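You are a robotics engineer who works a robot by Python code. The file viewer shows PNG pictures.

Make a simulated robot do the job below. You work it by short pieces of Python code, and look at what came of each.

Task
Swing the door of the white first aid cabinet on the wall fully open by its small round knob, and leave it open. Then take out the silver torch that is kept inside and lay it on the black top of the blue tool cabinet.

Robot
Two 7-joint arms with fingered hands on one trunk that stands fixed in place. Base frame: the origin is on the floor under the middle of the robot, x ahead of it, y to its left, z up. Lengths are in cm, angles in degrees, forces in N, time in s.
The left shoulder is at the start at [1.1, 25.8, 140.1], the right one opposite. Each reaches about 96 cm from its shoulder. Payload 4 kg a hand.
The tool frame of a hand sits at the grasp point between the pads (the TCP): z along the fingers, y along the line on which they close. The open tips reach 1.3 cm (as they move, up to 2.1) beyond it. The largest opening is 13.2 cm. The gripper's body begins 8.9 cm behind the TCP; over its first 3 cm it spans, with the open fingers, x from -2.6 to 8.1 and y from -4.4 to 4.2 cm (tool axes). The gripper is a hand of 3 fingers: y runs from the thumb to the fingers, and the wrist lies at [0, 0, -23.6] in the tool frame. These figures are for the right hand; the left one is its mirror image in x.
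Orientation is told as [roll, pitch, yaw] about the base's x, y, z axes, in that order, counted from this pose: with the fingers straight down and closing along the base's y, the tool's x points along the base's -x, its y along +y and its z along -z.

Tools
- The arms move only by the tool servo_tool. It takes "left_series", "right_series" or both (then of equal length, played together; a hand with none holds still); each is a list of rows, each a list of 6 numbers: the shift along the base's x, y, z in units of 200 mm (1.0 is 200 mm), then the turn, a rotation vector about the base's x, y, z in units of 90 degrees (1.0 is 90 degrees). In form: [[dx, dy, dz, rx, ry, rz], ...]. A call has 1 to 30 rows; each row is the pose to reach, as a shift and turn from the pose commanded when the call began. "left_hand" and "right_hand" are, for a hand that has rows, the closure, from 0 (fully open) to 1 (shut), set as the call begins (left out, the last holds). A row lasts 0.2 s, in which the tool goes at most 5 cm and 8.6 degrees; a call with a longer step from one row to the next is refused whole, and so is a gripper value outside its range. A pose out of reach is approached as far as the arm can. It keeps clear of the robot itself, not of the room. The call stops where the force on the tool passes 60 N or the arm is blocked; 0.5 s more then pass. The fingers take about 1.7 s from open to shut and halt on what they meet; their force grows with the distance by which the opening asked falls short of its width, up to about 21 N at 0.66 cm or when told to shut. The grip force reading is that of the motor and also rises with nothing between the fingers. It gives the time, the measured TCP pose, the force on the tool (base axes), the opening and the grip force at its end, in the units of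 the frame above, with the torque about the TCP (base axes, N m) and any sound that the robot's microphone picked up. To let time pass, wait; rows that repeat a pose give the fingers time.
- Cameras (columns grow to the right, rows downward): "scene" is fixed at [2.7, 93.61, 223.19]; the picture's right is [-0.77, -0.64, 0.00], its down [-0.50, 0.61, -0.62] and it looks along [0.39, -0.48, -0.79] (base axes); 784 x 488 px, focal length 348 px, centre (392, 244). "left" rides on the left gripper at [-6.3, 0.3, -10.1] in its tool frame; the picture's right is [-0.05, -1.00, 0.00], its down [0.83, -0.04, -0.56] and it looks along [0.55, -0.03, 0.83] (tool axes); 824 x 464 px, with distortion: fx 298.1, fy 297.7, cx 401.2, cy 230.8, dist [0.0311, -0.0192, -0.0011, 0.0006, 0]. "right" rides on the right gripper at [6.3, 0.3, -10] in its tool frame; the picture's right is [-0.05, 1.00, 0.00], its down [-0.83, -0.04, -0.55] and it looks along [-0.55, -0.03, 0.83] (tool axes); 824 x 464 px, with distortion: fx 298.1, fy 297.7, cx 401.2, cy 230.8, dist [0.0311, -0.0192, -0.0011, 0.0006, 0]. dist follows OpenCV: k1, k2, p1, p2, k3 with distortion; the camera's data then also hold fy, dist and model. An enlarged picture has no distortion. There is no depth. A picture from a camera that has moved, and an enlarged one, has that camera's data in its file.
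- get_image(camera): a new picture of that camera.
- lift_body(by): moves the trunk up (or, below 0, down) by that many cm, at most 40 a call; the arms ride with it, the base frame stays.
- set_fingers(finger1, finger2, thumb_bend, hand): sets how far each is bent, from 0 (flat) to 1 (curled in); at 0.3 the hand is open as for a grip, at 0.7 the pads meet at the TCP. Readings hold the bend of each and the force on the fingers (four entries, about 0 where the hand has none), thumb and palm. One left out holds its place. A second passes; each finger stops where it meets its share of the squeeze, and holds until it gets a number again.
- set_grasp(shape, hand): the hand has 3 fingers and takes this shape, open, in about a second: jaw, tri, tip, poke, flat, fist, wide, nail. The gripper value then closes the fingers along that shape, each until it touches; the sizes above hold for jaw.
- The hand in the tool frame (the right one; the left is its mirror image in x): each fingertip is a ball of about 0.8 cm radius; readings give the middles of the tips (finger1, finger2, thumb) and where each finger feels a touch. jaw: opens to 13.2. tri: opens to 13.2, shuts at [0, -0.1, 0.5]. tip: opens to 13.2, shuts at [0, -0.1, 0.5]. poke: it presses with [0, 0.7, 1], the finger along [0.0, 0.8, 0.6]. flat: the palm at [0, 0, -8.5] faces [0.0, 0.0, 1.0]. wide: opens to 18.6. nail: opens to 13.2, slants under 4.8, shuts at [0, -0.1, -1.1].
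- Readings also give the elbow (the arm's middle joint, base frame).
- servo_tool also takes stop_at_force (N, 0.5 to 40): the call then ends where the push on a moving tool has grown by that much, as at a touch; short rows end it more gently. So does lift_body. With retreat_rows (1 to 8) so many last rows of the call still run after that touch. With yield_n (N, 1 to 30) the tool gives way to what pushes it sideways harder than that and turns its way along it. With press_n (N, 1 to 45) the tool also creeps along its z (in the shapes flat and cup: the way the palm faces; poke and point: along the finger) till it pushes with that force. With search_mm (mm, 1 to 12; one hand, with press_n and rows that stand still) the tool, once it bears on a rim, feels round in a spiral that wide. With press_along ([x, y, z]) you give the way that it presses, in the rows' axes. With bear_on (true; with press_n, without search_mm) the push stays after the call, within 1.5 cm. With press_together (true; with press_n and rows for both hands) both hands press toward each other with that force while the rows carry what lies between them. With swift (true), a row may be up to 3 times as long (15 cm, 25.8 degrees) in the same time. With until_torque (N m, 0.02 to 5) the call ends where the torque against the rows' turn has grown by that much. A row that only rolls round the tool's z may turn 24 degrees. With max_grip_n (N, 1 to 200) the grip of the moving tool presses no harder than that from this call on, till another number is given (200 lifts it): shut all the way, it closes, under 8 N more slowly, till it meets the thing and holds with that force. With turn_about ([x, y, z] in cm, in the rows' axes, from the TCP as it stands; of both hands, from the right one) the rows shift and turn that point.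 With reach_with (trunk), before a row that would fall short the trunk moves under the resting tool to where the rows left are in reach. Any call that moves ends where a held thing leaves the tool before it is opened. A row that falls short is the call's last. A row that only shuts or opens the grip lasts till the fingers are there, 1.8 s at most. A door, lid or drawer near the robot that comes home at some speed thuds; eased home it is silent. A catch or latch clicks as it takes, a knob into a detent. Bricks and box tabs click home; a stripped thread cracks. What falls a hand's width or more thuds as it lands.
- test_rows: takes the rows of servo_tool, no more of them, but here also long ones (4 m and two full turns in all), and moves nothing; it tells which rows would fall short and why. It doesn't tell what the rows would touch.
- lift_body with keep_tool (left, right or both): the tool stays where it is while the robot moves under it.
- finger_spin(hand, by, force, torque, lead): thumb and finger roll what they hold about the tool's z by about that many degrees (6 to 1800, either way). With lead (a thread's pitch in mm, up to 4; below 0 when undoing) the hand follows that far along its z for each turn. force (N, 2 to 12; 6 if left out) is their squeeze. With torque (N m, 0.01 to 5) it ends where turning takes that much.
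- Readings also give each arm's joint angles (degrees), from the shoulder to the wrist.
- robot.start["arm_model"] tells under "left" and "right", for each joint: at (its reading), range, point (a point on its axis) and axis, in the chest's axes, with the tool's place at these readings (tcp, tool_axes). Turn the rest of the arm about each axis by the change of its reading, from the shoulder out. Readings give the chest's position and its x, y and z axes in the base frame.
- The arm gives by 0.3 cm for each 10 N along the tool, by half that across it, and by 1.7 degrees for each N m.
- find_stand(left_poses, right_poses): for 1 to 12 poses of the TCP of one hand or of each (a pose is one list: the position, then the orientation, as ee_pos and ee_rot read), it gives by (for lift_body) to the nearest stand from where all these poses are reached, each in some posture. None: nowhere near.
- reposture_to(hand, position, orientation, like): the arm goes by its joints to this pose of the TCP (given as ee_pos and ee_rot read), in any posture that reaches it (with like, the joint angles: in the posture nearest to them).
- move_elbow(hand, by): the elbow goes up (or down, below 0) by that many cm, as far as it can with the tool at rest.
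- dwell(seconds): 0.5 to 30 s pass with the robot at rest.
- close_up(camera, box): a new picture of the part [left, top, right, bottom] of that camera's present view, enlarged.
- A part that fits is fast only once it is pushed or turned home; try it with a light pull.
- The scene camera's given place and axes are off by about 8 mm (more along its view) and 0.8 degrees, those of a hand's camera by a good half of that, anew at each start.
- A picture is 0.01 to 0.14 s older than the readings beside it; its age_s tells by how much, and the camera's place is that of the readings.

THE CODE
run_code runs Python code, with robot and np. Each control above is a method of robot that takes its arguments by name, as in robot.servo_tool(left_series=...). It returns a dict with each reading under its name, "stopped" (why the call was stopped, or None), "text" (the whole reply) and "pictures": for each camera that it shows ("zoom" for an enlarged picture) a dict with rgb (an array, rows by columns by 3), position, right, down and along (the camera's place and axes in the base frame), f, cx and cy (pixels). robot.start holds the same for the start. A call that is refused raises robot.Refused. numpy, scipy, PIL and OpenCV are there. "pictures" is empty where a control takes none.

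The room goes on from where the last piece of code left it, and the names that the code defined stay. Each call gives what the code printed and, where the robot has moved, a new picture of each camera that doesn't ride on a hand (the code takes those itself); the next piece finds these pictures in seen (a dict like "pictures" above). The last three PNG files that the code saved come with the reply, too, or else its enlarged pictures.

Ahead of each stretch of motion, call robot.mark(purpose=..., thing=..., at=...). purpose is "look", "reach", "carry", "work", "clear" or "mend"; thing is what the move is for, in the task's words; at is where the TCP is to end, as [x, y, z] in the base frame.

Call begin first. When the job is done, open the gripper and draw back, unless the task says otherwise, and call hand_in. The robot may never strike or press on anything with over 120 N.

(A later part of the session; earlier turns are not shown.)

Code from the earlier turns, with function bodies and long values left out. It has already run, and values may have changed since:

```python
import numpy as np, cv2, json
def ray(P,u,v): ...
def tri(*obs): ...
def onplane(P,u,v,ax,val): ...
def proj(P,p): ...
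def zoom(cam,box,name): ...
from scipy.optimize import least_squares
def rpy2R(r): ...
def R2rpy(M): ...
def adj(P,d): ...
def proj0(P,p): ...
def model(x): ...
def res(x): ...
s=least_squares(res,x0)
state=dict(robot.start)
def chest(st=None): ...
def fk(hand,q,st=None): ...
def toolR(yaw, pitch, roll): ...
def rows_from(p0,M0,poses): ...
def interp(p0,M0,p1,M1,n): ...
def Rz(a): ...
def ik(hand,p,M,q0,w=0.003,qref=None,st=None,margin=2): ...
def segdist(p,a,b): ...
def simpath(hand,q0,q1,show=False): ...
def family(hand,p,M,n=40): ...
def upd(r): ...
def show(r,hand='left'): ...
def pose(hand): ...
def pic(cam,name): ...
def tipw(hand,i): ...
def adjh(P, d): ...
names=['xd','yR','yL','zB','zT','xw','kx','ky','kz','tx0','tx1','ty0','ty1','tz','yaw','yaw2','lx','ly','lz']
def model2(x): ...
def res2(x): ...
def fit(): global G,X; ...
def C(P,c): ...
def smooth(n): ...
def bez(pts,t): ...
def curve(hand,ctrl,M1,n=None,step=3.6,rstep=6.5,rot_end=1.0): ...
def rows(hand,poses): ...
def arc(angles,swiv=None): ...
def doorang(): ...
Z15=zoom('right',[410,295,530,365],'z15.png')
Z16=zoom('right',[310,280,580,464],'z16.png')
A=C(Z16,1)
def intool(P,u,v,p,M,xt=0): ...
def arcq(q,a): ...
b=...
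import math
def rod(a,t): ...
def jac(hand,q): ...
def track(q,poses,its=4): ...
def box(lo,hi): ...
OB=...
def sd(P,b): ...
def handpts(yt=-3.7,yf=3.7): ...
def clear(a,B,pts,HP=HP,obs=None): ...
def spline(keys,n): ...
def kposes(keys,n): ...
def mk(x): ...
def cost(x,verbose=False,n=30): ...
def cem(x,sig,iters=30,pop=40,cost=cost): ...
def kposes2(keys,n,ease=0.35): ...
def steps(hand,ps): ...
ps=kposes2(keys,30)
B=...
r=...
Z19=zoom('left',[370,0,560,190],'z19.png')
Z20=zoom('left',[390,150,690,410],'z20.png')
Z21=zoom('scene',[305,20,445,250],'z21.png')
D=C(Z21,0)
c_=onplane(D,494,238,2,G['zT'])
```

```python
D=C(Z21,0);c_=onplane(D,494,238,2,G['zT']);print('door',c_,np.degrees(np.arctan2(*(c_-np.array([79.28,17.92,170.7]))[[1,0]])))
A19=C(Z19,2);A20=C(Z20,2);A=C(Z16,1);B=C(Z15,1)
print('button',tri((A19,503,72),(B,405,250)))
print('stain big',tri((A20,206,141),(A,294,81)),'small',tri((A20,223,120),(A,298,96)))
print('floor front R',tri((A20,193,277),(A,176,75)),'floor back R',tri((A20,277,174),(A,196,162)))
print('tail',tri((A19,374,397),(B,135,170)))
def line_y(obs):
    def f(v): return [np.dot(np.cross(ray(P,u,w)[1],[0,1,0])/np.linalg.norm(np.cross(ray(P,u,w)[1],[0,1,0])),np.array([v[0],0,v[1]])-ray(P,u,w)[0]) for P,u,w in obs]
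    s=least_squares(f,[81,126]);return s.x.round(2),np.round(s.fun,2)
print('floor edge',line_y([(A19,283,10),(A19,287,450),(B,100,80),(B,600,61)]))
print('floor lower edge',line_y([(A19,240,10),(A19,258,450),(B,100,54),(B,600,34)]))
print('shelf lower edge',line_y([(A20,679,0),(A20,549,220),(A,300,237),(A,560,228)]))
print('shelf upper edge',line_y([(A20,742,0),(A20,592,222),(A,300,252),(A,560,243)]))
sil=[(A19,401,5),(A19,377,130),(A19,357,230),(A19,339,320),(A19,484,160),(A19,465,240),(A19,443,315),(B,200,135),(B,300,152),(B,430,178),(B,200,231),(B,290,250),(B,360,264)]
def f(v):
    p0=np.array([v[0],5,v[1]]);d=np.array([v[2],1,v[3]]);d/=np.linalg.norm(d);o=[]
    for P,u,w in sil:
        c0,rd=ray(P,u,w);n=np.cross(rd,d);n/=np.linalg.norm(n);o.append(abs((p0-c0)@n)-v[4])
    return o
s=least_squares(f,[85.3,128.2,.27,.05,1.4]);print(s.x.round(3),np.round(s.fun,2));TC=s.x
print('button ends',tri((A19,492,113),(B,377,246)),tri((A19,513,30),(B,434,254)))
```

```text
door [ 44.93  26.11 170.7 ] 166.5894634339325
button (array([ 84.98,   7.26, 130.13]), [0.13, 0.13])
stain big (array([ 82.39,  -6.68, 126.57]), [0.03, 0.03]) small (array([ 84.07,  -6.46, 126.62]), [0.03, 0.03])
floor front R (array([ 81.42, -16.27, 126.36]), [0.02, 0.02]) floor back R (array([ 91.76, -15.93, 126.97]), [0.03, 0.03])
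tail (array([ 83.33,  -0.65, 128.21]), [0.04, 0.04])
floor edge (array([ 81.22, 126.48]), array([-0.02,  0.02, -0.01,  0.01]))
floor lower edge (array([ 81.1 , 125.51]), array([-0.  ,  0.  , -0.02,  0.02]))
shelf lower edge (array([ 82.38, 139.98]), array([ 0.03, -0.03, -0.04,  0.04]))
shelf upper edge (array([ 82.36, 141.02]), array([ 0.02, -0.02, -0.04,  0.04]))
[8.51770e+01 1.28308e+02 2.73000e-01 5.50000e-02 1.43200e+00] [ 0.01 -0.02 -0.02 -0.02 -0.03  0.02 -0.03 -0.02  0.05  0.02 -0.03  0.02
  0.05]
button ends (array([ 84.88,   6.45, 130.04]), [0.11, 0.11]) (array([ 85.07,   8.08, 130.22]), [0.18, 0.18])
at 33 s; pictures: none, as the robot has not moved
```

```python
OB['shelf']=box([82.4,-17,140.0],[94,17.5,141.05])
dd=np.array([-math.cos(math.radians(13.4)),math.sin(math.radians(13.4)),0]);dn=np.array([dd[1],-dd[0],0])
OB['door']=(np.array([79.4,17.95,148.1])+dd*17.8-dn*0.7,np.array([dd,dn,[0,0,1]]).T,np.array([17.8,0.7,22.6]))
r=upd(robot.set_fingers(hand='left',finger1=0.675,finger2=0.675,thumb_bend=0.48));show(r);print(r['left_fingertips'],r['left_bend'])
ft=np.array(r['left_fingertips'])
ax_=np.array([TC[2],1,TC[3]]);ax_/=np.linalg.norm(ax_)
c=np.array([TC[0],5,TC[1]])+0.3*ax_
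Mt=toolR(-11,53,-90);fw=np.array([ax_[1],-ax_[0],0]);fw/=np.linalg.norm(fw)
tipmid=c-fw*2.2+np.array([0,0,127.42-c[2]])
Tg=tipmid-Mt@np.array([0,ft[:2,1].mean(),ft[:2,2].mean()]);print('c',c,'TCP',Tg,'thumb',Tg+Mt@ft[2])
HPg=handpts(ft[2,1],ft[0,1])
near=Tg+np.array([-1.6,0.2,0.9])
ps=curve('left',[near+np.array([-4,0,1.2]),near],Mt,n=7,rot_end=0.9)
qn=np.array(state['left_joint angles'])
for q,e,a,B_,pts in track(qn,ps+[(Tg,Mt)]): print(a.round(1),q.round(0),round(e,1),clear(a,B_,pts,HPg,obs=('door','lwall','shelf','floor')))
print(robot.test_rows(left_series=rows('left',ps+[(Tg,Mt),(Tg+[0.5,0,0],Mt)]))['text'])
```

```text
stopped: None
  ee_pos [72.59, 2.69, 131.34]
  ee_rot [-56.6, -1.4, 83.1]
  contact_force [-0.6, 0.2, 0.6]
  moment [0.04, -0.03, -0.03]
  grip_width 4.42
  grasp_force 0.0
  finger forces [0.0, 0.1, 0.1, 0.1, 0.0, 0.0]
  joint angles [51.3, -2.5, -37.7, 88.4, -1.5, -82.6, -147.5]
  elbow [29.4, 22.11, 120.96]
[[-1.27, 1.31, 0.64], [1.21, 1.3, 0.68], [0.0, -4.48, 0.42]] [0.67, 0.67, 0.48]
c [ 85.25582919   5.28901629 128.32412048] TCP [ 83.76659058   5.74505984 128.73246804] thumb [ 87.52686016   5.01413748 131.09317243]
[ 73.5   3.2 131.3] [  53.   -3.  -36.   86.    1.  -83. -149.] 0.0 {'door': (5.4, 7.2), 'floor': (26.8, 7.8), 'shelf': (22.5, 6.7), 'lwall': (23.4, 13.9)}
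[ 74.8   3.9 131.1] [  56.   -3.  -35.   81.    5.  -84. -151.] 0.0 {'door': (4.6, 6.0), 'floor': (25.6, 6.6), 'shelf': (20.6, 5.4), 'lwall': (21.1, 12.6)}
[ 76.4   4.6 130.9] [  60.   -4.  -33.   76.    9.  -84. -154.] 0.0 {'door': (3.9, 4.8), 'floor': (24.2, 5.2), 'shelf': (18.2, 4.2), 'lwall': (18.4, 11.1)}
[ 78.1   5.2 130.6] [  64.   -4.  -32.   68.   12.  -84. -156.] 0.0 {'door': (3.2, 3.6), 'floor': (22.8, 3.7), 'shelf': (15.7, 2.2), 'lwall': (15.5, 8.7)}
[ 79.8   5.7 130.3] [  69.   -6.  -32.   59.   16.  -83. -159.] 0.0 {'door': (2.9, 2.6), 'floor': (21.5, 2.4), 'shelf': (13.3, 1.0), 'lwall': (12.7, 6.5)}
[ 81.2   5.9 129.9] [  74.   -7.  -31.   49.   19.  -82. -161.] 0.0 {'door': (3.1, 1.9), 'floor': (20.5, 1.5), 'shelf': (11.2, 1.3), 'lwall': (10.4, 4.6)}
[ 82.2   5.9 129.6] [  76.   -8.  -32.   44.   20.  -79. -162.] 0.0 {'door': (3.4, 1.6), 'floor': (19.8, 1.1), 'shelf': (10.2, 1.6), 'lwall': (9.5, 3.8)}
[ 83.8   5.7 128.7] [  81.  -10.  -33.   33.   22.  -73. -163.] 0.0 {'door': (4.3, 1.5), 'floor': (18.2, 0.2), 'shelf': (8.4, 1.2), 'lwall': (8.3, 2.7)}
every row is in reach
left fingertips at the last pose, as now bent (base frame): [[83.8, 7.1, 127.5], [83.4, 4.7, 127.5], [88.0, 5.0, 131.2]]
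at 35 s; pictures: scene
```

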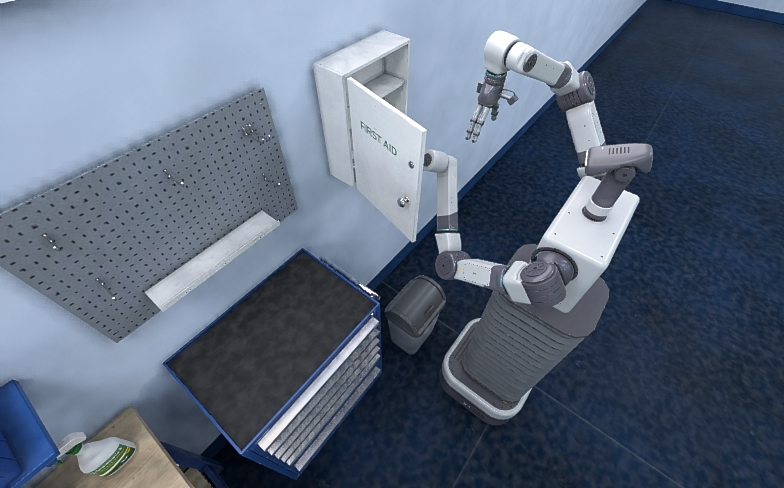

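```python
near=Tg+np.array([-1.5,0.1,0.6])
ps=curve('left',[near+np.array([-4.5,-0.8,0.6]),near],Mt,n=8,rot_end=0.9)
print([min(min(v) for v in clear(a,B_,pts,HPg,obs=('door','lwall','shelf','floor')).values()) for q,e,a,B_,pts in track(qn,ps)])
robot.mark(purpose='reach',thing='silver torch',at=[float(v) for v in Tg.round(1)])
r=upd(robot.servo_tool(left_series=rows('left',ps)));show(r);print(near,r['left_fingertips'])
L6=pic('left','l6.png')
Z22=zoom('left',[290,60,590,290],'z22.png')
Z23=zoom('right',[400,270,560,400],'z23.png')
```

```text
[5.6, 4.9, 4.3, 3.3, 2.0, 1.5, 1.0, 0.8]
stopped: None
  ee_pos [82.42, 5.89, 129.36]
  ee_rot [-37.1, -0.2, 78.9]
  contact_force [0.7, 0.2, 0.7]
  moment [-0.01, 0.03, -0.03]
  grip_width 4.42
  grasp_force 0.0
  finger forces [0.0, 0.0, 0.0, 0.1, 0.1, 0.0]
  joint angles [76.2, -7.7, -33.1, 44.3, 20.9, -78.8, -161.4]
  elbow [34.27, 19.6, 134.75]
[ 82.26659058   5.84505984 129.33246804] [[-1.27, 1.31, 0.64], [1.21, 1.3, 0.68], [0.0, -4.48, 0.42]]
at 37 s; pictures: scene, l6.png, z22.png, z23.png
```

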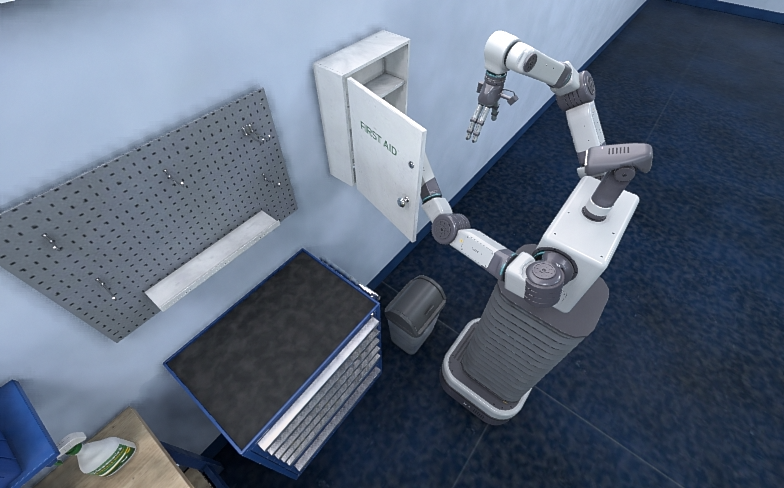

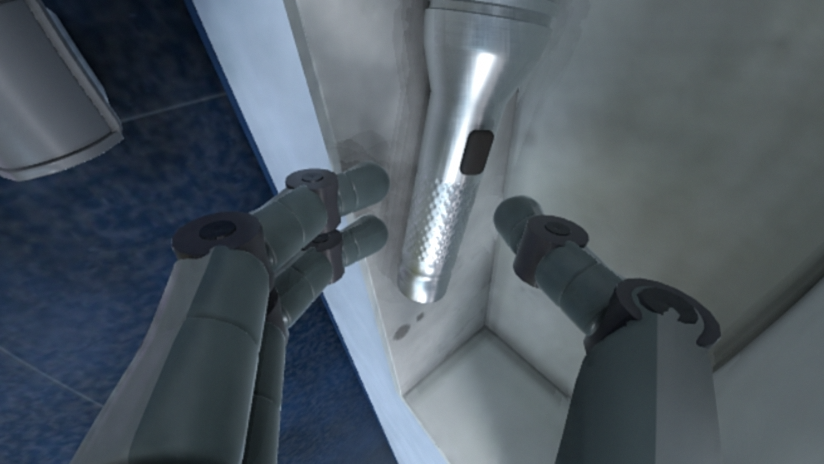

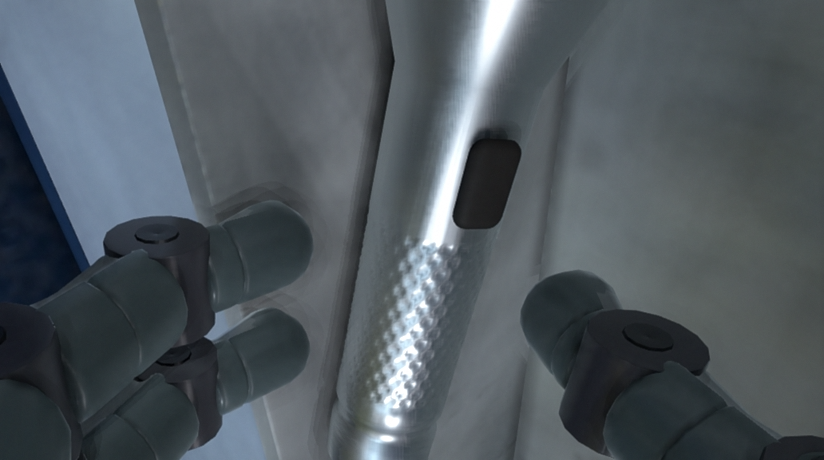

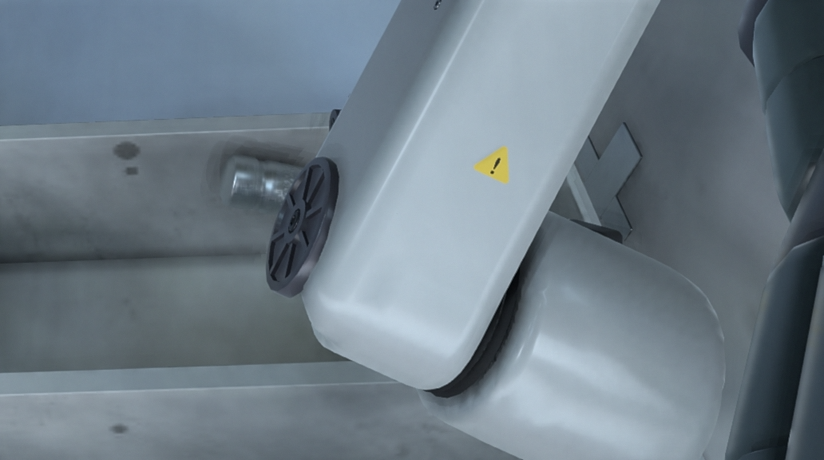

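```python
A22=C(Z22,2)
sil2=sil+[(A22,391,90),(A22,370,200),(A22,352,300),(A22,340,390),(A22,492,250),(A22,467,330),(A22,443,400)]
def f(v,S_=sil2):
    p0=np.array([v[0],5,v[1]]);d=np.array([v[2],1,v[3]]);d/=np.linalg.norm(d);o=[]
    for P,u,w in S_:
        c0,rd=ray(P,u,w);n=np.cross(rd,d);n/=np.linalg.norm(n);o.append(abs((p0-c0)@n)-v[4])
    return o
print(np.round(f(TC),2))
s=least_squares(f,TC);print(s.x.round(3),np.round(s.fun,2))
print('button',tri((A19,503,72),(A22,489,184)))
print('floor edge',line_y([(A19,283,10),(A19,287,450),(A22,160,10),(A22,207,200)]))
for i in range(3):print(proj(A22,tipw('left',i)))
print('stain',tri((A20,206,141),(C(L6,2),401,332)))
```

```text
[ 0.01 -0.02 -0.02 -0.02 -0.03  0.02 -0.03 -0.02  0.05  0.02 -0.03  0.02
  0.05 -0.22 -0.19 -0.19 -0.29  0.08  0.08  0.03]
[8.54300e+01 1.28203e+02 2.77000e-01 5.00000e-02 1.41800e+00] [ 0.02  0.    0.01  0.01  0.01  0.06 -0.    0.09  0.15  0.12 -0.1  -0.04
 -0.02 -0.1  -0.07 -0.07 -0.17  0.05  0.05 -0.01]
button (array([ 86.03,   7.1 , 129.64]), [0.08, 0.08])
floor edge (array([ 81.7 , 126.19]), array([-0.02,  0.02, -0.03,  0.03]))
[273.4 230.7]
[274.9 342.3]
[573.6 311. ]
stain (array([ 83.06,  -7.23, 126.1 ]), [0.12, 0.12])
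at 37 s; pictures: none, as the robot has not moved
```

```python
Z24=zoom('left',[330,240,530,420],'z24.png')
```

```text
at 37 s; pictures: z24.png
```

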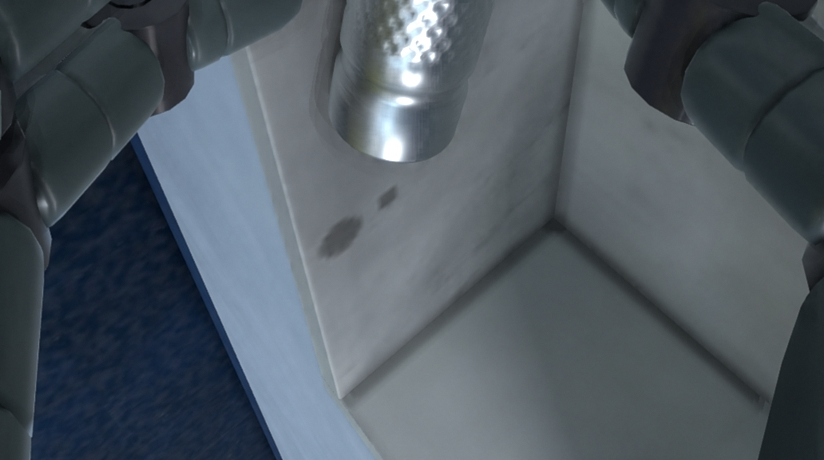

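```python
tips3=[tipw('left',i) for i in range(3)]
n0=len(X)
def res3(x):
    r=list(res2(x[:n0]));v=x[n0:]
    fx,fz,s1x,s1y,s2x,s2y,cy,bx,by,bz=v[:10];tc=v[10:15];d5=v[15:18];d6=v[18:21]
    def Lc(P,d): Q=adjh(P,x[12:18]);Q['position']=Q['position']+d;return Q
    a19,a20,a22,a24=Lc(Z19,d5),Lc(Z20,d5),Lc(Z22,d6),Lc(Z24,d6);a=adjh(Z16,x[6:12]);b=adjh(Z15,x[6:12])
    for P,p,uv,sg in [(a20,[s1x,s1y,fz],(206,141),1),(a24,[s1x,s1y,fz],(340,237),1),(a,[s1x,s1y,fz],(294,81),1),
        (a20,[s2x,s2y,fz],(223,120),1),(a24,[s2x,s2y,fz],(388,197),1),(a,[s2x,s2y,fz],(298,96),1),
        (a20,[fx,cy,fz],(193,277),1),(a24,[fx,cy,fz],(341,399),1),(a,[fx,cy,fz],(176,75),1),
        (a19,[bx,by,bz],(503,72),3),(a22,[bx,by,bz],(489,184),3),(b,[bx,by,bz],(405,250),2),
        (a22,tips3[0],(273,241),5),(a22,tips3[1],(275,343),5),(a22,tips3[2],(565,313),5)]:
        r+=list((proj0(P,p)-uv)/P['f']/0.002/sg)
    for P,u,w in [(a19,283,10),(a19,287,450),(a22,160,10),(a22,207,200),(a24,250,60),(b,100,80),(b,600,61)]:
        o,d=ray(P,u,w);n=np.cross(d,[0,1,0]);n/=np.linalg.norm(n);r.append(n@(np.array([fx,0,fz])-o)/0.08)
    mp={id(A19):a19,id(B):b,id(A22):a22}
    r+=list(np.array(f(tc,[(mp[id(P)],u,w) for P,u,w in sil2]))/0.06)
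    r+=list(d5/0.12)+list(d6/0.12)
    return np.array(r)
s=least_squares(res3,np.r_[X,[81.2,126.5,82.4,-6.7,84,-6.5,-16.3,85,7.2,130],TC,np.zeros(6)])
print(s.x[:18].round(2).reshape(3,6));print(dict(zip(names,s.x[18:n0].round(2).tolist())));print(s.x[n0:].round(2));print(res3(s.x)[len(res2(X)):].round(1))
print(np.sqrt(np.diag(np.linalg.inv(s.jac.T@s.jac)))[n0:].round(2))
X3=s.x
```

```text
[[ 0.42 -0.53  0.86  0.33  1.07  0.41]
 [-0.16  0.21 -0.12  0.53 -0.05  0.15]
 [ 0.06  0.04  0.65 -0.41 -0.17  0.01]]
{'xd': 79.62, 'yR': -17.33, 'yL': 17.85, 'zB': 125.6, 'zT': 170.77, 'xw': 94.51, 'kx': 76.42, 'ky': -13.2, 'kz': 143.61, 'tx0': 48.7, 'tx1': 94.41, 'ty0': 41.29, 'ty1': 108.69, 'tz': 96.85, 'yaw': -0.11, 'yaw2': 0.36, 'lx': 79.44, 'ly': -14.18, 'lz': 158.14}
[ 8.1710e+01  1.2627e+02  8.2970e+01 -6.8100e+00  8.4740e+01 -6.6400e+00
 -1.6270e+01  8.5870e+01  7.3600e+00  1.2976e+02  8.5720e+01  1.2808e+02
  2.7000e-01  6.0000e-02  1.4400e+00  8.0000e-02  2.0000e-01 -1.0000e-01
 -1.2000e-01  6.0000e-02  4.0000e-02]
[-0.6 -0.3  0.1 -0.1 -0.5  0.2 -0.  -0.7 -0.2  0.2 -0.9 -0.1  0.3  0.3
 -0.6  0.2  0.5  0.  -0.  -0.2 -0.   0.1 -0.4  0.1  0.1 -1.   0.   0.3
  0.8  0.2  0.1  0.6 -0.   0.8 -0.1 -0.1  0.   0.4 -0.  -0.  -0.1 -0.1
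  0.8 -0.1 -0.1  0.9  0.2 -0.8  0.3  0.7 -0.4  0.2  0.3 -1.4  0.1  0.
 -0.9  0.7  1.6 -0.9 -1.   0.5  0.3]
[0.1  0.11 0.1  0.14 0.11 0.14 0.17 0.2  0.12 0.16 0.15 0.12 0.03 0.02
 0.02 0.09 0.08 0.08 0.09 0.09 0.08]
at 37 s; pictures: none, as the robot has not moved
```

```python
TC=X3[n0+10:n0+15];zfl=X3[n0+1]
c=np.array([TC[0],5,TC[1]])+0.3*ax_
tipmid=c-fw*2.15+np.array([0,0,zfl+0.88-c[2]])
Tg=tipmid-Mt@np.array([0,ft[:2,1].mean(),ft[:2,2].mean()]);print(Tg)
cmd=near.copy()
way=[cmd+(Tg-cmd)*np.array([a,a,b_]) for a,b_ in((.25,.4),(.5,.75),(.75,.95),(1,1))]
robot.mark(purpose='reach',thing='silver torch',at=[float(v) for v in Tg.round(1)])
r=upd(robot.servo_tool(left_series=[[float(v) for v in (w-cmd)/20]+[0,0,0] for w in way],stop_at_force=3));show(r);print(r['text'][-200:],r.get('left_touch'))
Z25=zoom('left',[290,60,590,290],'z25.png')
```

```text
[ 84.35880854   5.73189804 128.46388385]
stopped: None
  ee_pos [84.32, 5.77, 128.47]
  ee_rot [-37.1, -0.2, 78.9]
  contact_force [-0.2, -0.1, 0.3]
  moment [0.01, 0.0, 0.0]
  grip_width 4.42
  grasp_force 0.1
  finger forces [0.0, 0.0, 0.0, 0.0, 0.1, 0.0]
  joint angles [81.7, -10.4, -34.5, 31.2, 23.7, -71.9, -163.4]
  elbow [34.39, 18.02, 137.8]
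rn about the tool's z of: [10.0, -340.0]
trunk travel left (down, up): [-42.4, 3.8]
chest position: [-2.41, -0.02, 139.93]
chest axes: [[1.0, 0.0, -0.0081], [0.0, 1.0, 0.0003], [0.0081, -0.0003, 1.0]] None
at 39 s; pictures: scene, z25.png
```

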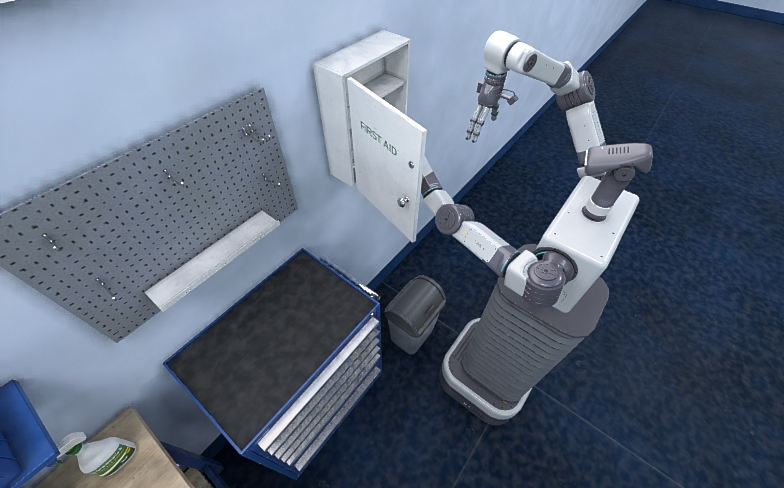

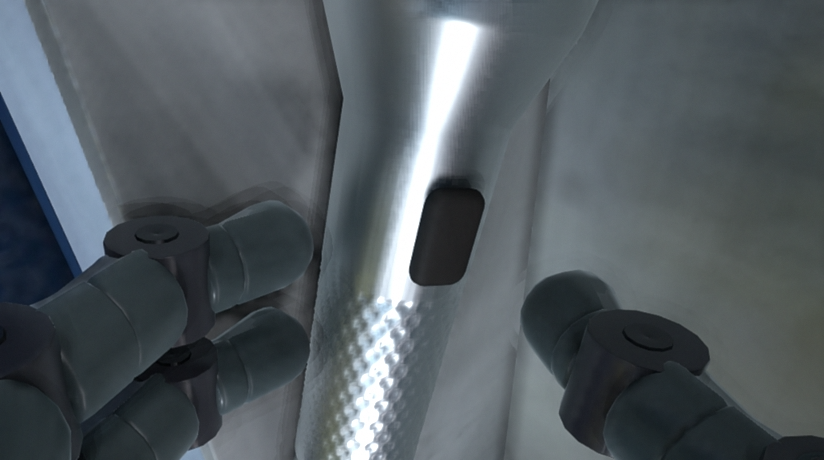

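```python
dv=np.array([0.25,-0.05,-0.5])
r=upd(robot.servo_tool(left_series=[[float(v) for v in dv*t/20]+[0,0,0] for t in (.25,.5,.75,1)],stop_at_force=1.5));show(r);print(r['text'][-200:],r.get('left_touch'))
Z26=zoom('left',[290,60,590,290],'z26.png')
```

```text
stopped: stopped in row 4 (left hand): the force on the tool changed by as much as was asked; the commanded pose now lies on the row's line, as far along as the tool got
  ee_pos [84.44, 5.67, 128.23]
  ee_rot [-37.1, -0.2, 78.9]
  contact_force [0.9, -0.9, 0.6]
  moment [-0.01, 0.01, 0.03]
  grip_width 4.42
  grasp_force 0.2
  finger forces [0.1, 0.1, 0.0, 0.0, 0.0, 0.0]
  joint angles [81.8, -10.5, -34.7, 30.5, 23.9, -71.3, -163.6]
  elbow [33.93, 17.75, 137.56]
, 1.0, 0.0004], [0.0082, -0.0004, 1.0]]
stopped in row 4 (left hand): the force on the tool changed by as much as was asked; the commanded pose now lies on the row's line, as far along as the tool got None
at 41 s; pictures: scene, z26.png
```

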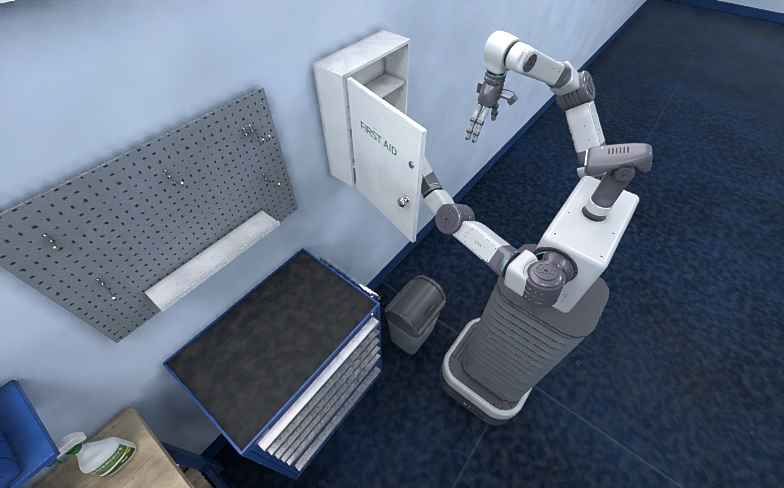

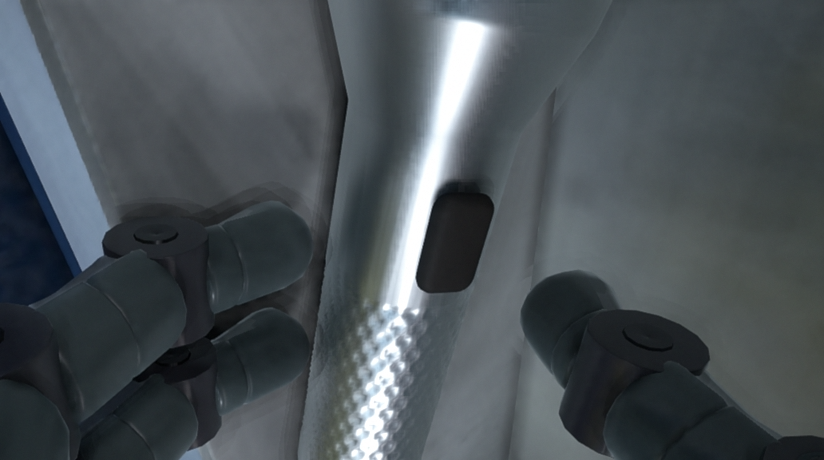

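```python
r=upd(robot.set_fingers(hand='left',finger1=0.72,finger2=0.72,thumb_bend=0.72));print(r['text'])
Z27=zoom('left',[290,60,590,290],'z27.png');L7=pic('left','l7.png')
```

```text
time: 42.2
left_ee_pos: [84.53, 5.68, 128.39]
left_ee_rot: [-37.5, -0.1, 78.8]
left_contact_force: [0.8, -0.1, 2.8]
left_mean force: [0.11, -0.14, 1.72]
left_moment: [-0.01, -0.14, -0.04]
left_grip_width: 2.33
left_grasp_force: 13.4
left_shape: fingers
left_bend: [0.72, 0.71, 0.61]
left_finger forces: [4.2, 6.6, 0.0, 0.0, 14.5, 0.0]
left_fingertips: [[-1.22, 0.61, 0.29], [1.18, 0.69, 0.36], [0.03, -3.1, 0.61]]
left_touch: [[-1.11, -0.04, 0.48], [1.23, 0.16, 0.64], [0.02, -2.53, 0.8]]
left_joint angles: [81.6, -10.4, -34.6, 31.0, 23.7, -71.3, -163.5]
left_elbow: [33.95, 18.25, 137.79]
right_ee_pos: [41.33, -4.03, 158.8]
right_ee_rot: [0.0, 0.1, -0.1]
right_contact_force: [0.4, 0.3, 0.3]
right_mean force: [0.23, -0.01, -0.17]
right_moment: [0.03, -0.01, 0.02]
right_grip_width: 13.2
right_grasp_force: 0.1
right_shape: jaw
right_bend: [0.3, 0.3, 0.3]
right_finger forces: [0.1, 0.0, 0.1, 0.1, 0.1, 0.0]
right_fingertips: [[1.15, 7.39, 0.63], [-1.12, 7.43, 0.58], [0.08, -7.46, 0.38]]
right_joint angles: [137.2, 17.6, -83.2, 78.9, 133.8, -115.4, -15.4]
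right_elbow: [23.8, -32.89, 164.51]
trunk travel left (down, up): [-42.4, 3.7]
chest position: [-2.45, -0.03, 139.93]
chest axes: [[1.0, 0.0, -0.0077], [0.0, 1.0, 0.0004], [0.0077, -0.0004, 1.0]]
at 42 s; pictures: scene, z27.png, l7.png
```

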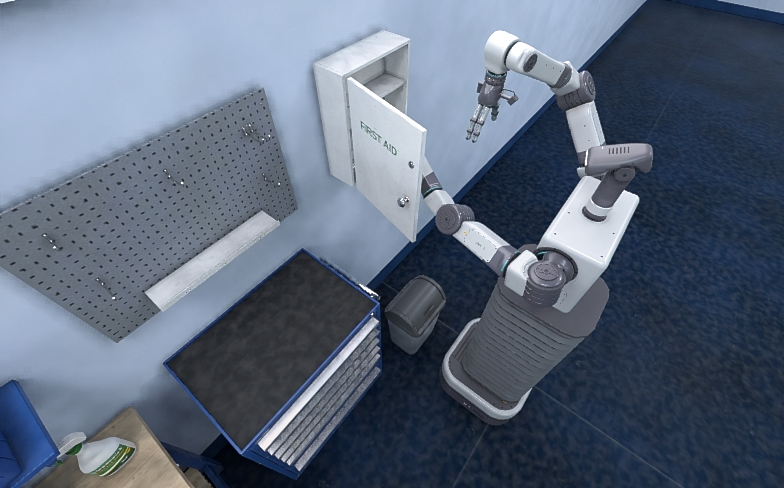

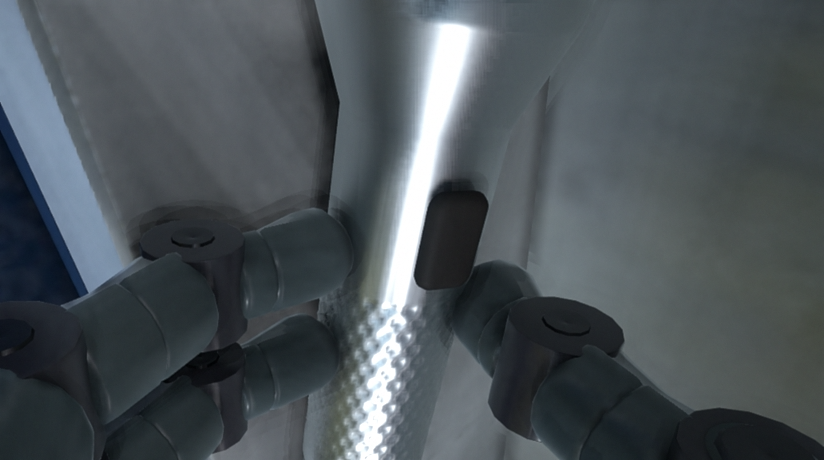

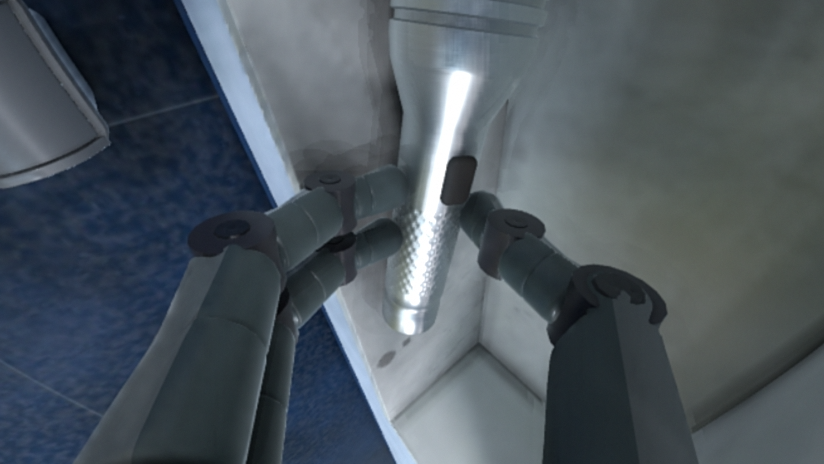

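```python
robot.mark(purpose='mend',thing='silver torch, deeper hold',at=[84.8,5.6,127.6])
r=upd(robot.set_fingers(hand='left',thumb_bend=0.555));print(r['left_fingertips'],r['left_bend'],r['left_finger forces'],r['left_ee_pos'])
dv=np.array([0.3,-0.06,-0.70])
r=upd(robot.servo_tool(left_series=[[float(v) for v in dv*t/20]+[0,0,0] for t in (.3,.6,.85,1)],stop_at_force=2.5));show(r);print(r['left_fingertips'],r.get('left_touch'))
Z28=zoom('left',[290,60,590,290],'z28.png')
```

```text
[[-1.19, 0.41, 0.26], [1.11, 0.49, 0.32], [0.02, -3.73, 0.51]] [0.72, 0.72, 0.54] [0.0, 0.0, 0.0, 0.0, 0.4, 0.0] [84.45, 5.69, 128.15]
stopped: stopped in row 2 (left hand): the force on the tool changed by as much as was asked; the commanded pose now lies on the row's line, as far along as the tool got
  ee_pos [84.44, 5.64, 128.25]
  ee_rot [-37.4, -0.2, 78.7]
  contact_force [-1.4, 0.2, 1.5]
  moment [-0.06, -0.03, 0.01]
  grip_width 2.52
  grasp_force 2.6
  finger forces [1.4, 0.9, 0.0, 0.0, 2.9, 0.0]
  joint angles [81.9, -10.6, -34.7, 30.2, 23.9, -71.1, -163.6]
  elbow [34.22, 17.89, 137.88]
[[-1.15, 0.41, 0.41], [1.2, 0.4, 0.44], [0.0, -3.4, 0.49]] [[-1.23, -0.21, 0.65], [1.12, -0.17, 0.58], [0.09, -2.68, 0.74]]
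at 45 s; pictures: scene, z28.png
```

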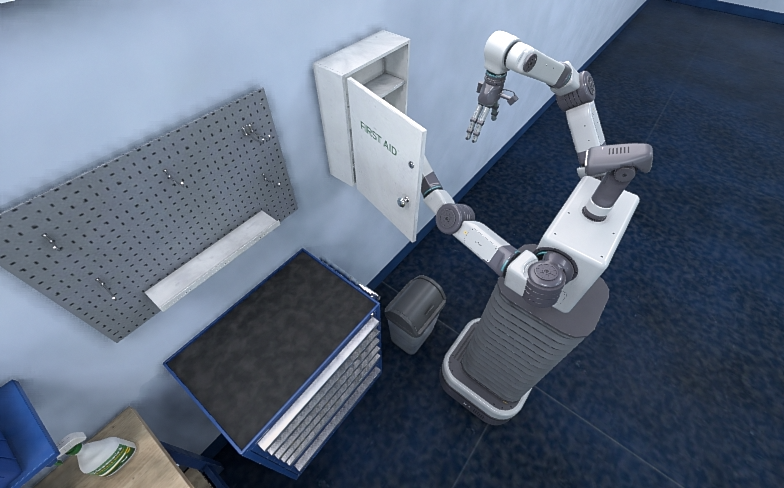

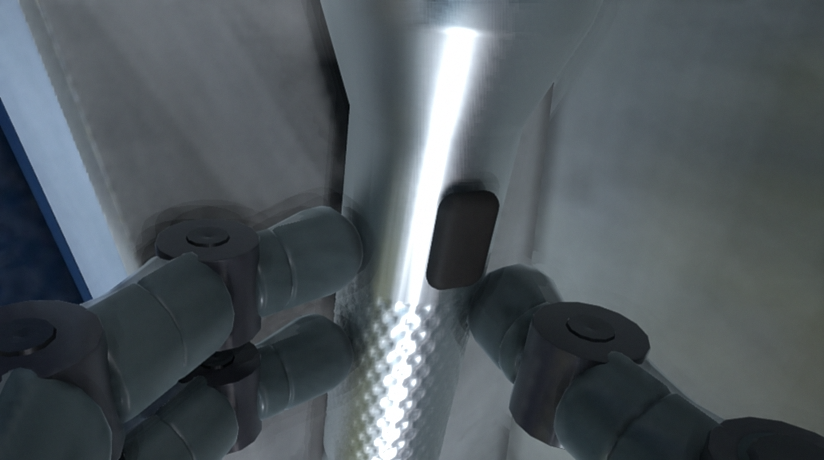

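```python
r=upd(robot.set_fingers(hand='left',thumb_bend=0.49));print(r['left_fingertips'],r['left_bend'],r['left_finger forces'],r['left_ee_pos'],r['left_contact_force'])
tgt=np.array([84.75,5.6,127.5]);dv=tgt-np.array(r['left_ee_pos']);print(dv)
r=upd(robot.servo_tool(left_series=[[float(v) for v in dv*t/20]+[0,0,0] for t in (.3,.6,.85,1)],stop_at_force=3));show(r);print(r['left_fingertips'],r.get('left_touch'))
Z28=zoom('left',[290,60,590,290],'z28.png')
```

```text
[[-1.18, 0.52, 0.29], [1.17, 0.48, 0.3], [0.01, -4.52, 0.37]] [0.72, 0.72, 0.48] [0.0, 0.0, 0.1, 0.1, 0.1, 0.1] [84.39, 5.63, 128.15] [0.0, 0.8, -0.9]
[ 0.36 -0.03 -0.65]
stopped: None
  ee_pos [84.77, 5.77, 127.64]
  ee_rot [-37.1, -0.3, 78.9]
  contact_force [-0.9, 0.6, 1.7]
  moment [0.03, 0.06, -0.02]
  grip_width 3.52
  grasp_force 0.8
  finger forces [1.0, 1.1, 0.1, 0.1, 0.1, 0.0]
  joint angles [83.3, -10.5, -38.7, 27.2, 28.0, -68.8, -163.3]
  elbow [34.25, 17.61, 138.78]
[[-1.2, 0.37, 0.3], [1.21, 0.42, 0.27], [-0.03, -4.43, 0.44]] [[-1.14, 2.72, -0.35], [1.17, 2.75, -0.31], None]
at 47 s; pictures: scene, z28.png
```

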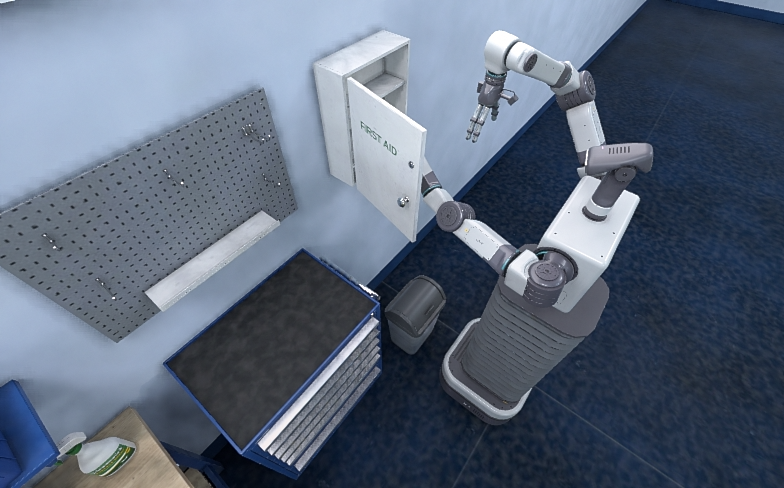

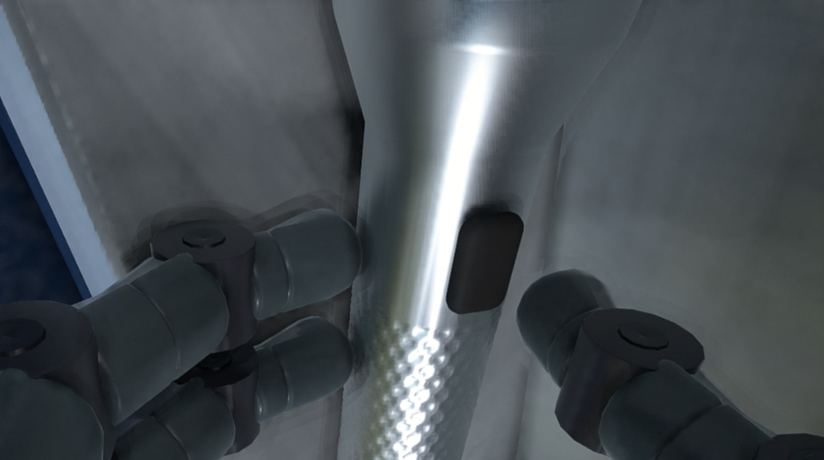

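```python
r=upd(robot.set_fingers(hand='left',thumb_bend=0.75));show(r);print(r['left_fingertips'],r.get('left_touch'),r['left_bend'])
Z29=zoom('left',[290,60,590,290],'z29.png');L7=pic('left','l7.png')
```

```text
stopped: None
  ee_pos [84.88, 5.57, 127.87]
  ee_rot [-37.6, -0.2, 78.7]
  contact_force [0.9, -0.3, 5.4]
  moment [0.03, -0.15, 0.03]
  grip_width 2.66
  grasp_force 11.2
  finger forces [6.0, 3.2, 0.0, 0.0, 13.3, 0.0]
  joint angles [83.3, -10.5, -38.7, 27.3, 27.8, -68.7, -163.3]
  elbow [34.24, 17.53, 138.62]
[[-1.18, 0.75, 0.4], [1.21, 0.7, 0.31], [0.11, -3.31, 0.64]] [[-1.21, 0.24, 0.61], [1.2, 0.06, 0.48], [-0.03, -2.69, 0.69]] [0.71, 0.71, 0.58]
at 48 s; pictures: scene, z29.png, l7.png
```

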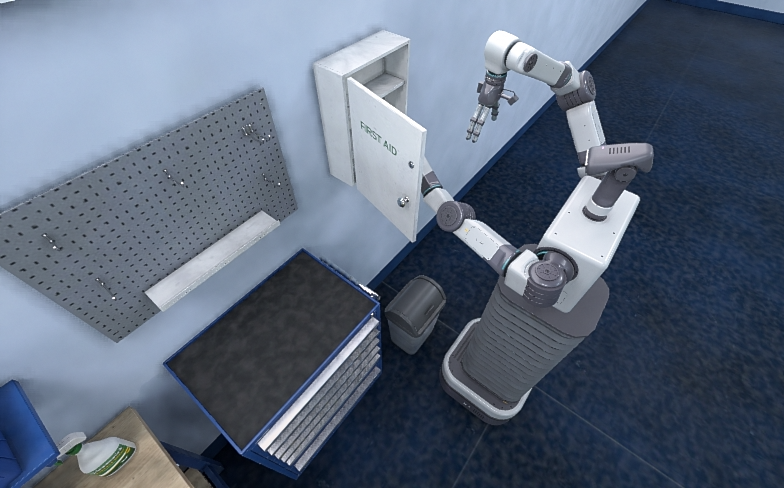

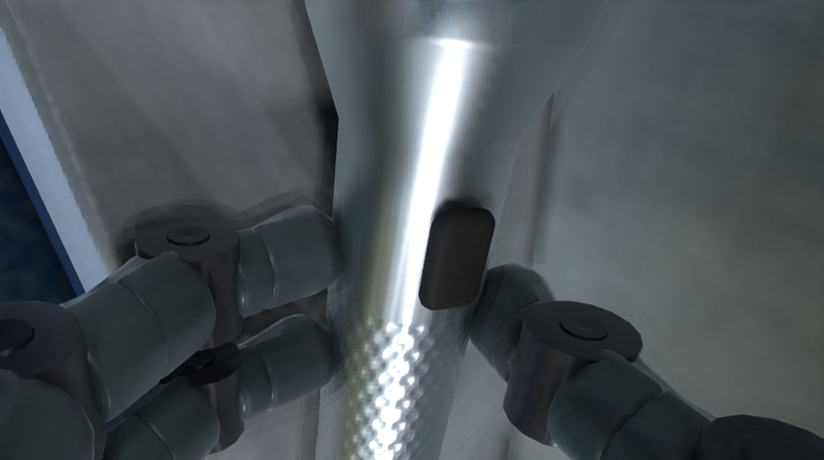

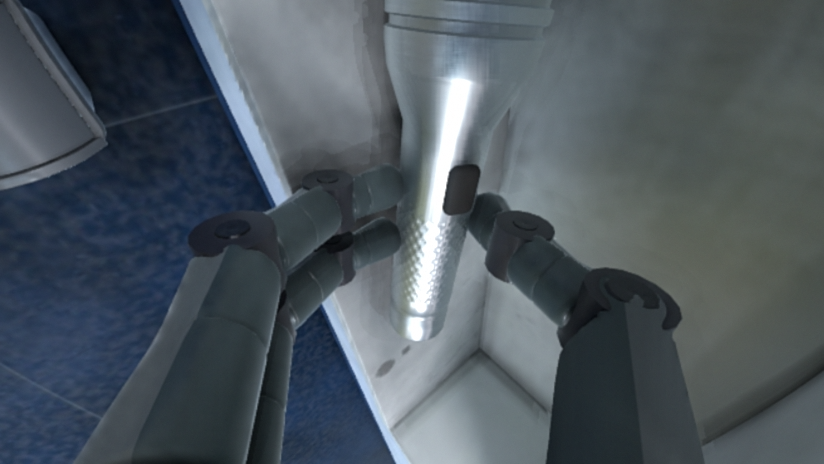

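```python
robot.mark(purpose='carry',thing='silver torch',at=[63,57,99])
way=[[-0.15,-0.05,0.35],[-0.5,-0.2,0.9],[-1.3,-0.6,1.35],[-2.3,-1.1,1.6],[-3.0,-1.4,1.7]]
r=upd(robot.servo_tool(left_series=[[v/20 for v in w]+[0,0,0] for w in way]));show(r);print(r['left_fingertips'],r.get('left_touch'),r['left_bend'])
Z30=zoom('left',[290,60,590,290],'z30.png');L8=pic('left','l8.png')
```

```text
stopped: None
  ee_pos [82.07, 4.06, 129.07]
  ee_rot [-37.2, -0.1, 78.8]
  contact_force [-0.3, -0.5, -2.6]
  moment [-0.02, 0.02, -0.01]
  grip_width 2.47
  grasp_force 11.8
  finger forces [5.4, 6.8, 0.0, 0.1, 10.9, 0.1]
  joint angles [76.2, -7.5, -37.0, 45.3, 23.3, -78.6, -158.6]
  elbow [34.31, 19.47, 134.54]
[[-1.18, 0.75, 0.4], [1.23, 0.69, 0.5], [0.07, -3.03, 0.61]] [[-1.21, 0.12, 0.61], [1.09, 0.17, 0.71], [-0.02, -2.46, 0.79]] [0.71, 0.7, 0.59]
at 50 s; pictures: scene, z30.png, l8.png
```

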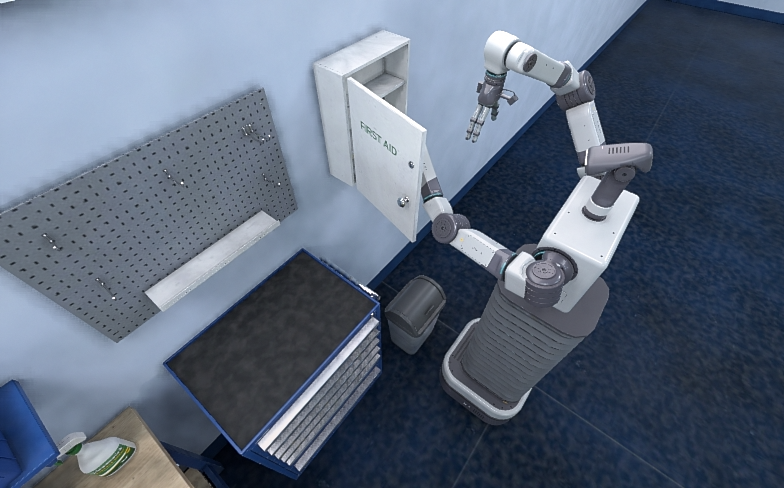

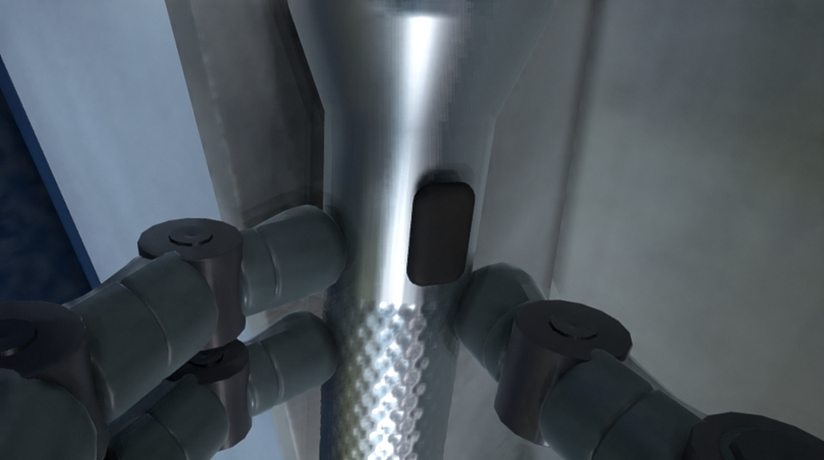

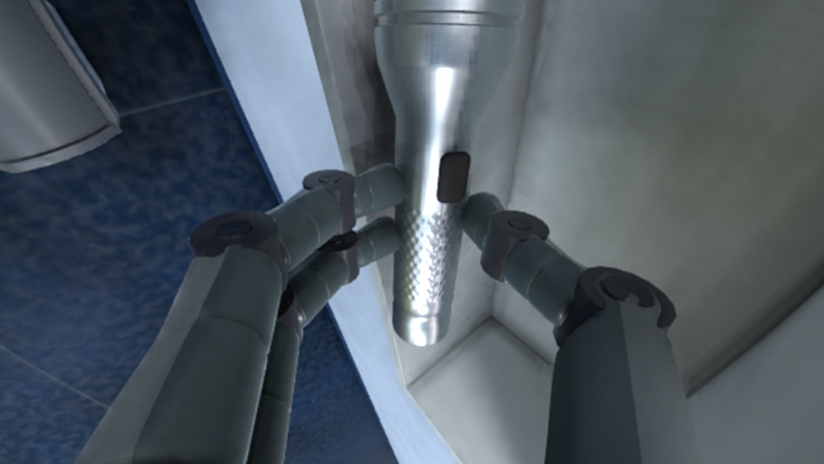

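```python
X=X3[:n0]
r=upd(robot.dwell(seconds=0.6));print(r['left_mean force'] if 'left_mean force' in r else r['text'],r['left_moment'],r['left_grip_width'],r['left_finger forces'],r['left_fingertips'],r['left_touch'],r['left_ee_pos'])
Z31=zoom('left',[290,0,590,360],'z31.png')
Z32=zoom('left',[290,60,590,290],'z32.png')
print(np.abs(Z32['rgb'].astype(float)-Z30['rgb']).mean())
Z33=zoom('right',[400,270,560,400],'z33.png')
```

```text
[-0.32, 0.19, -2.15] [-0.03, 0.03, 0.03] 2.47 [5.4, 6.8, 0.0, 0.0, 11.1, 0.1] [[-1.18, 0.75, 0.4], [1.23, 0.69, 0.5], [0.07, -3.03, 0.61]] [[-1.15, 0.06, 0.6], [0.98, 0.23, 0.73], [0.01, -2.46, 0.82]] [82.05, 4.08, 129.06]
2.7960778106092583
at 50 s; pictures: scene, z31.png, z32.png, z33.png
```

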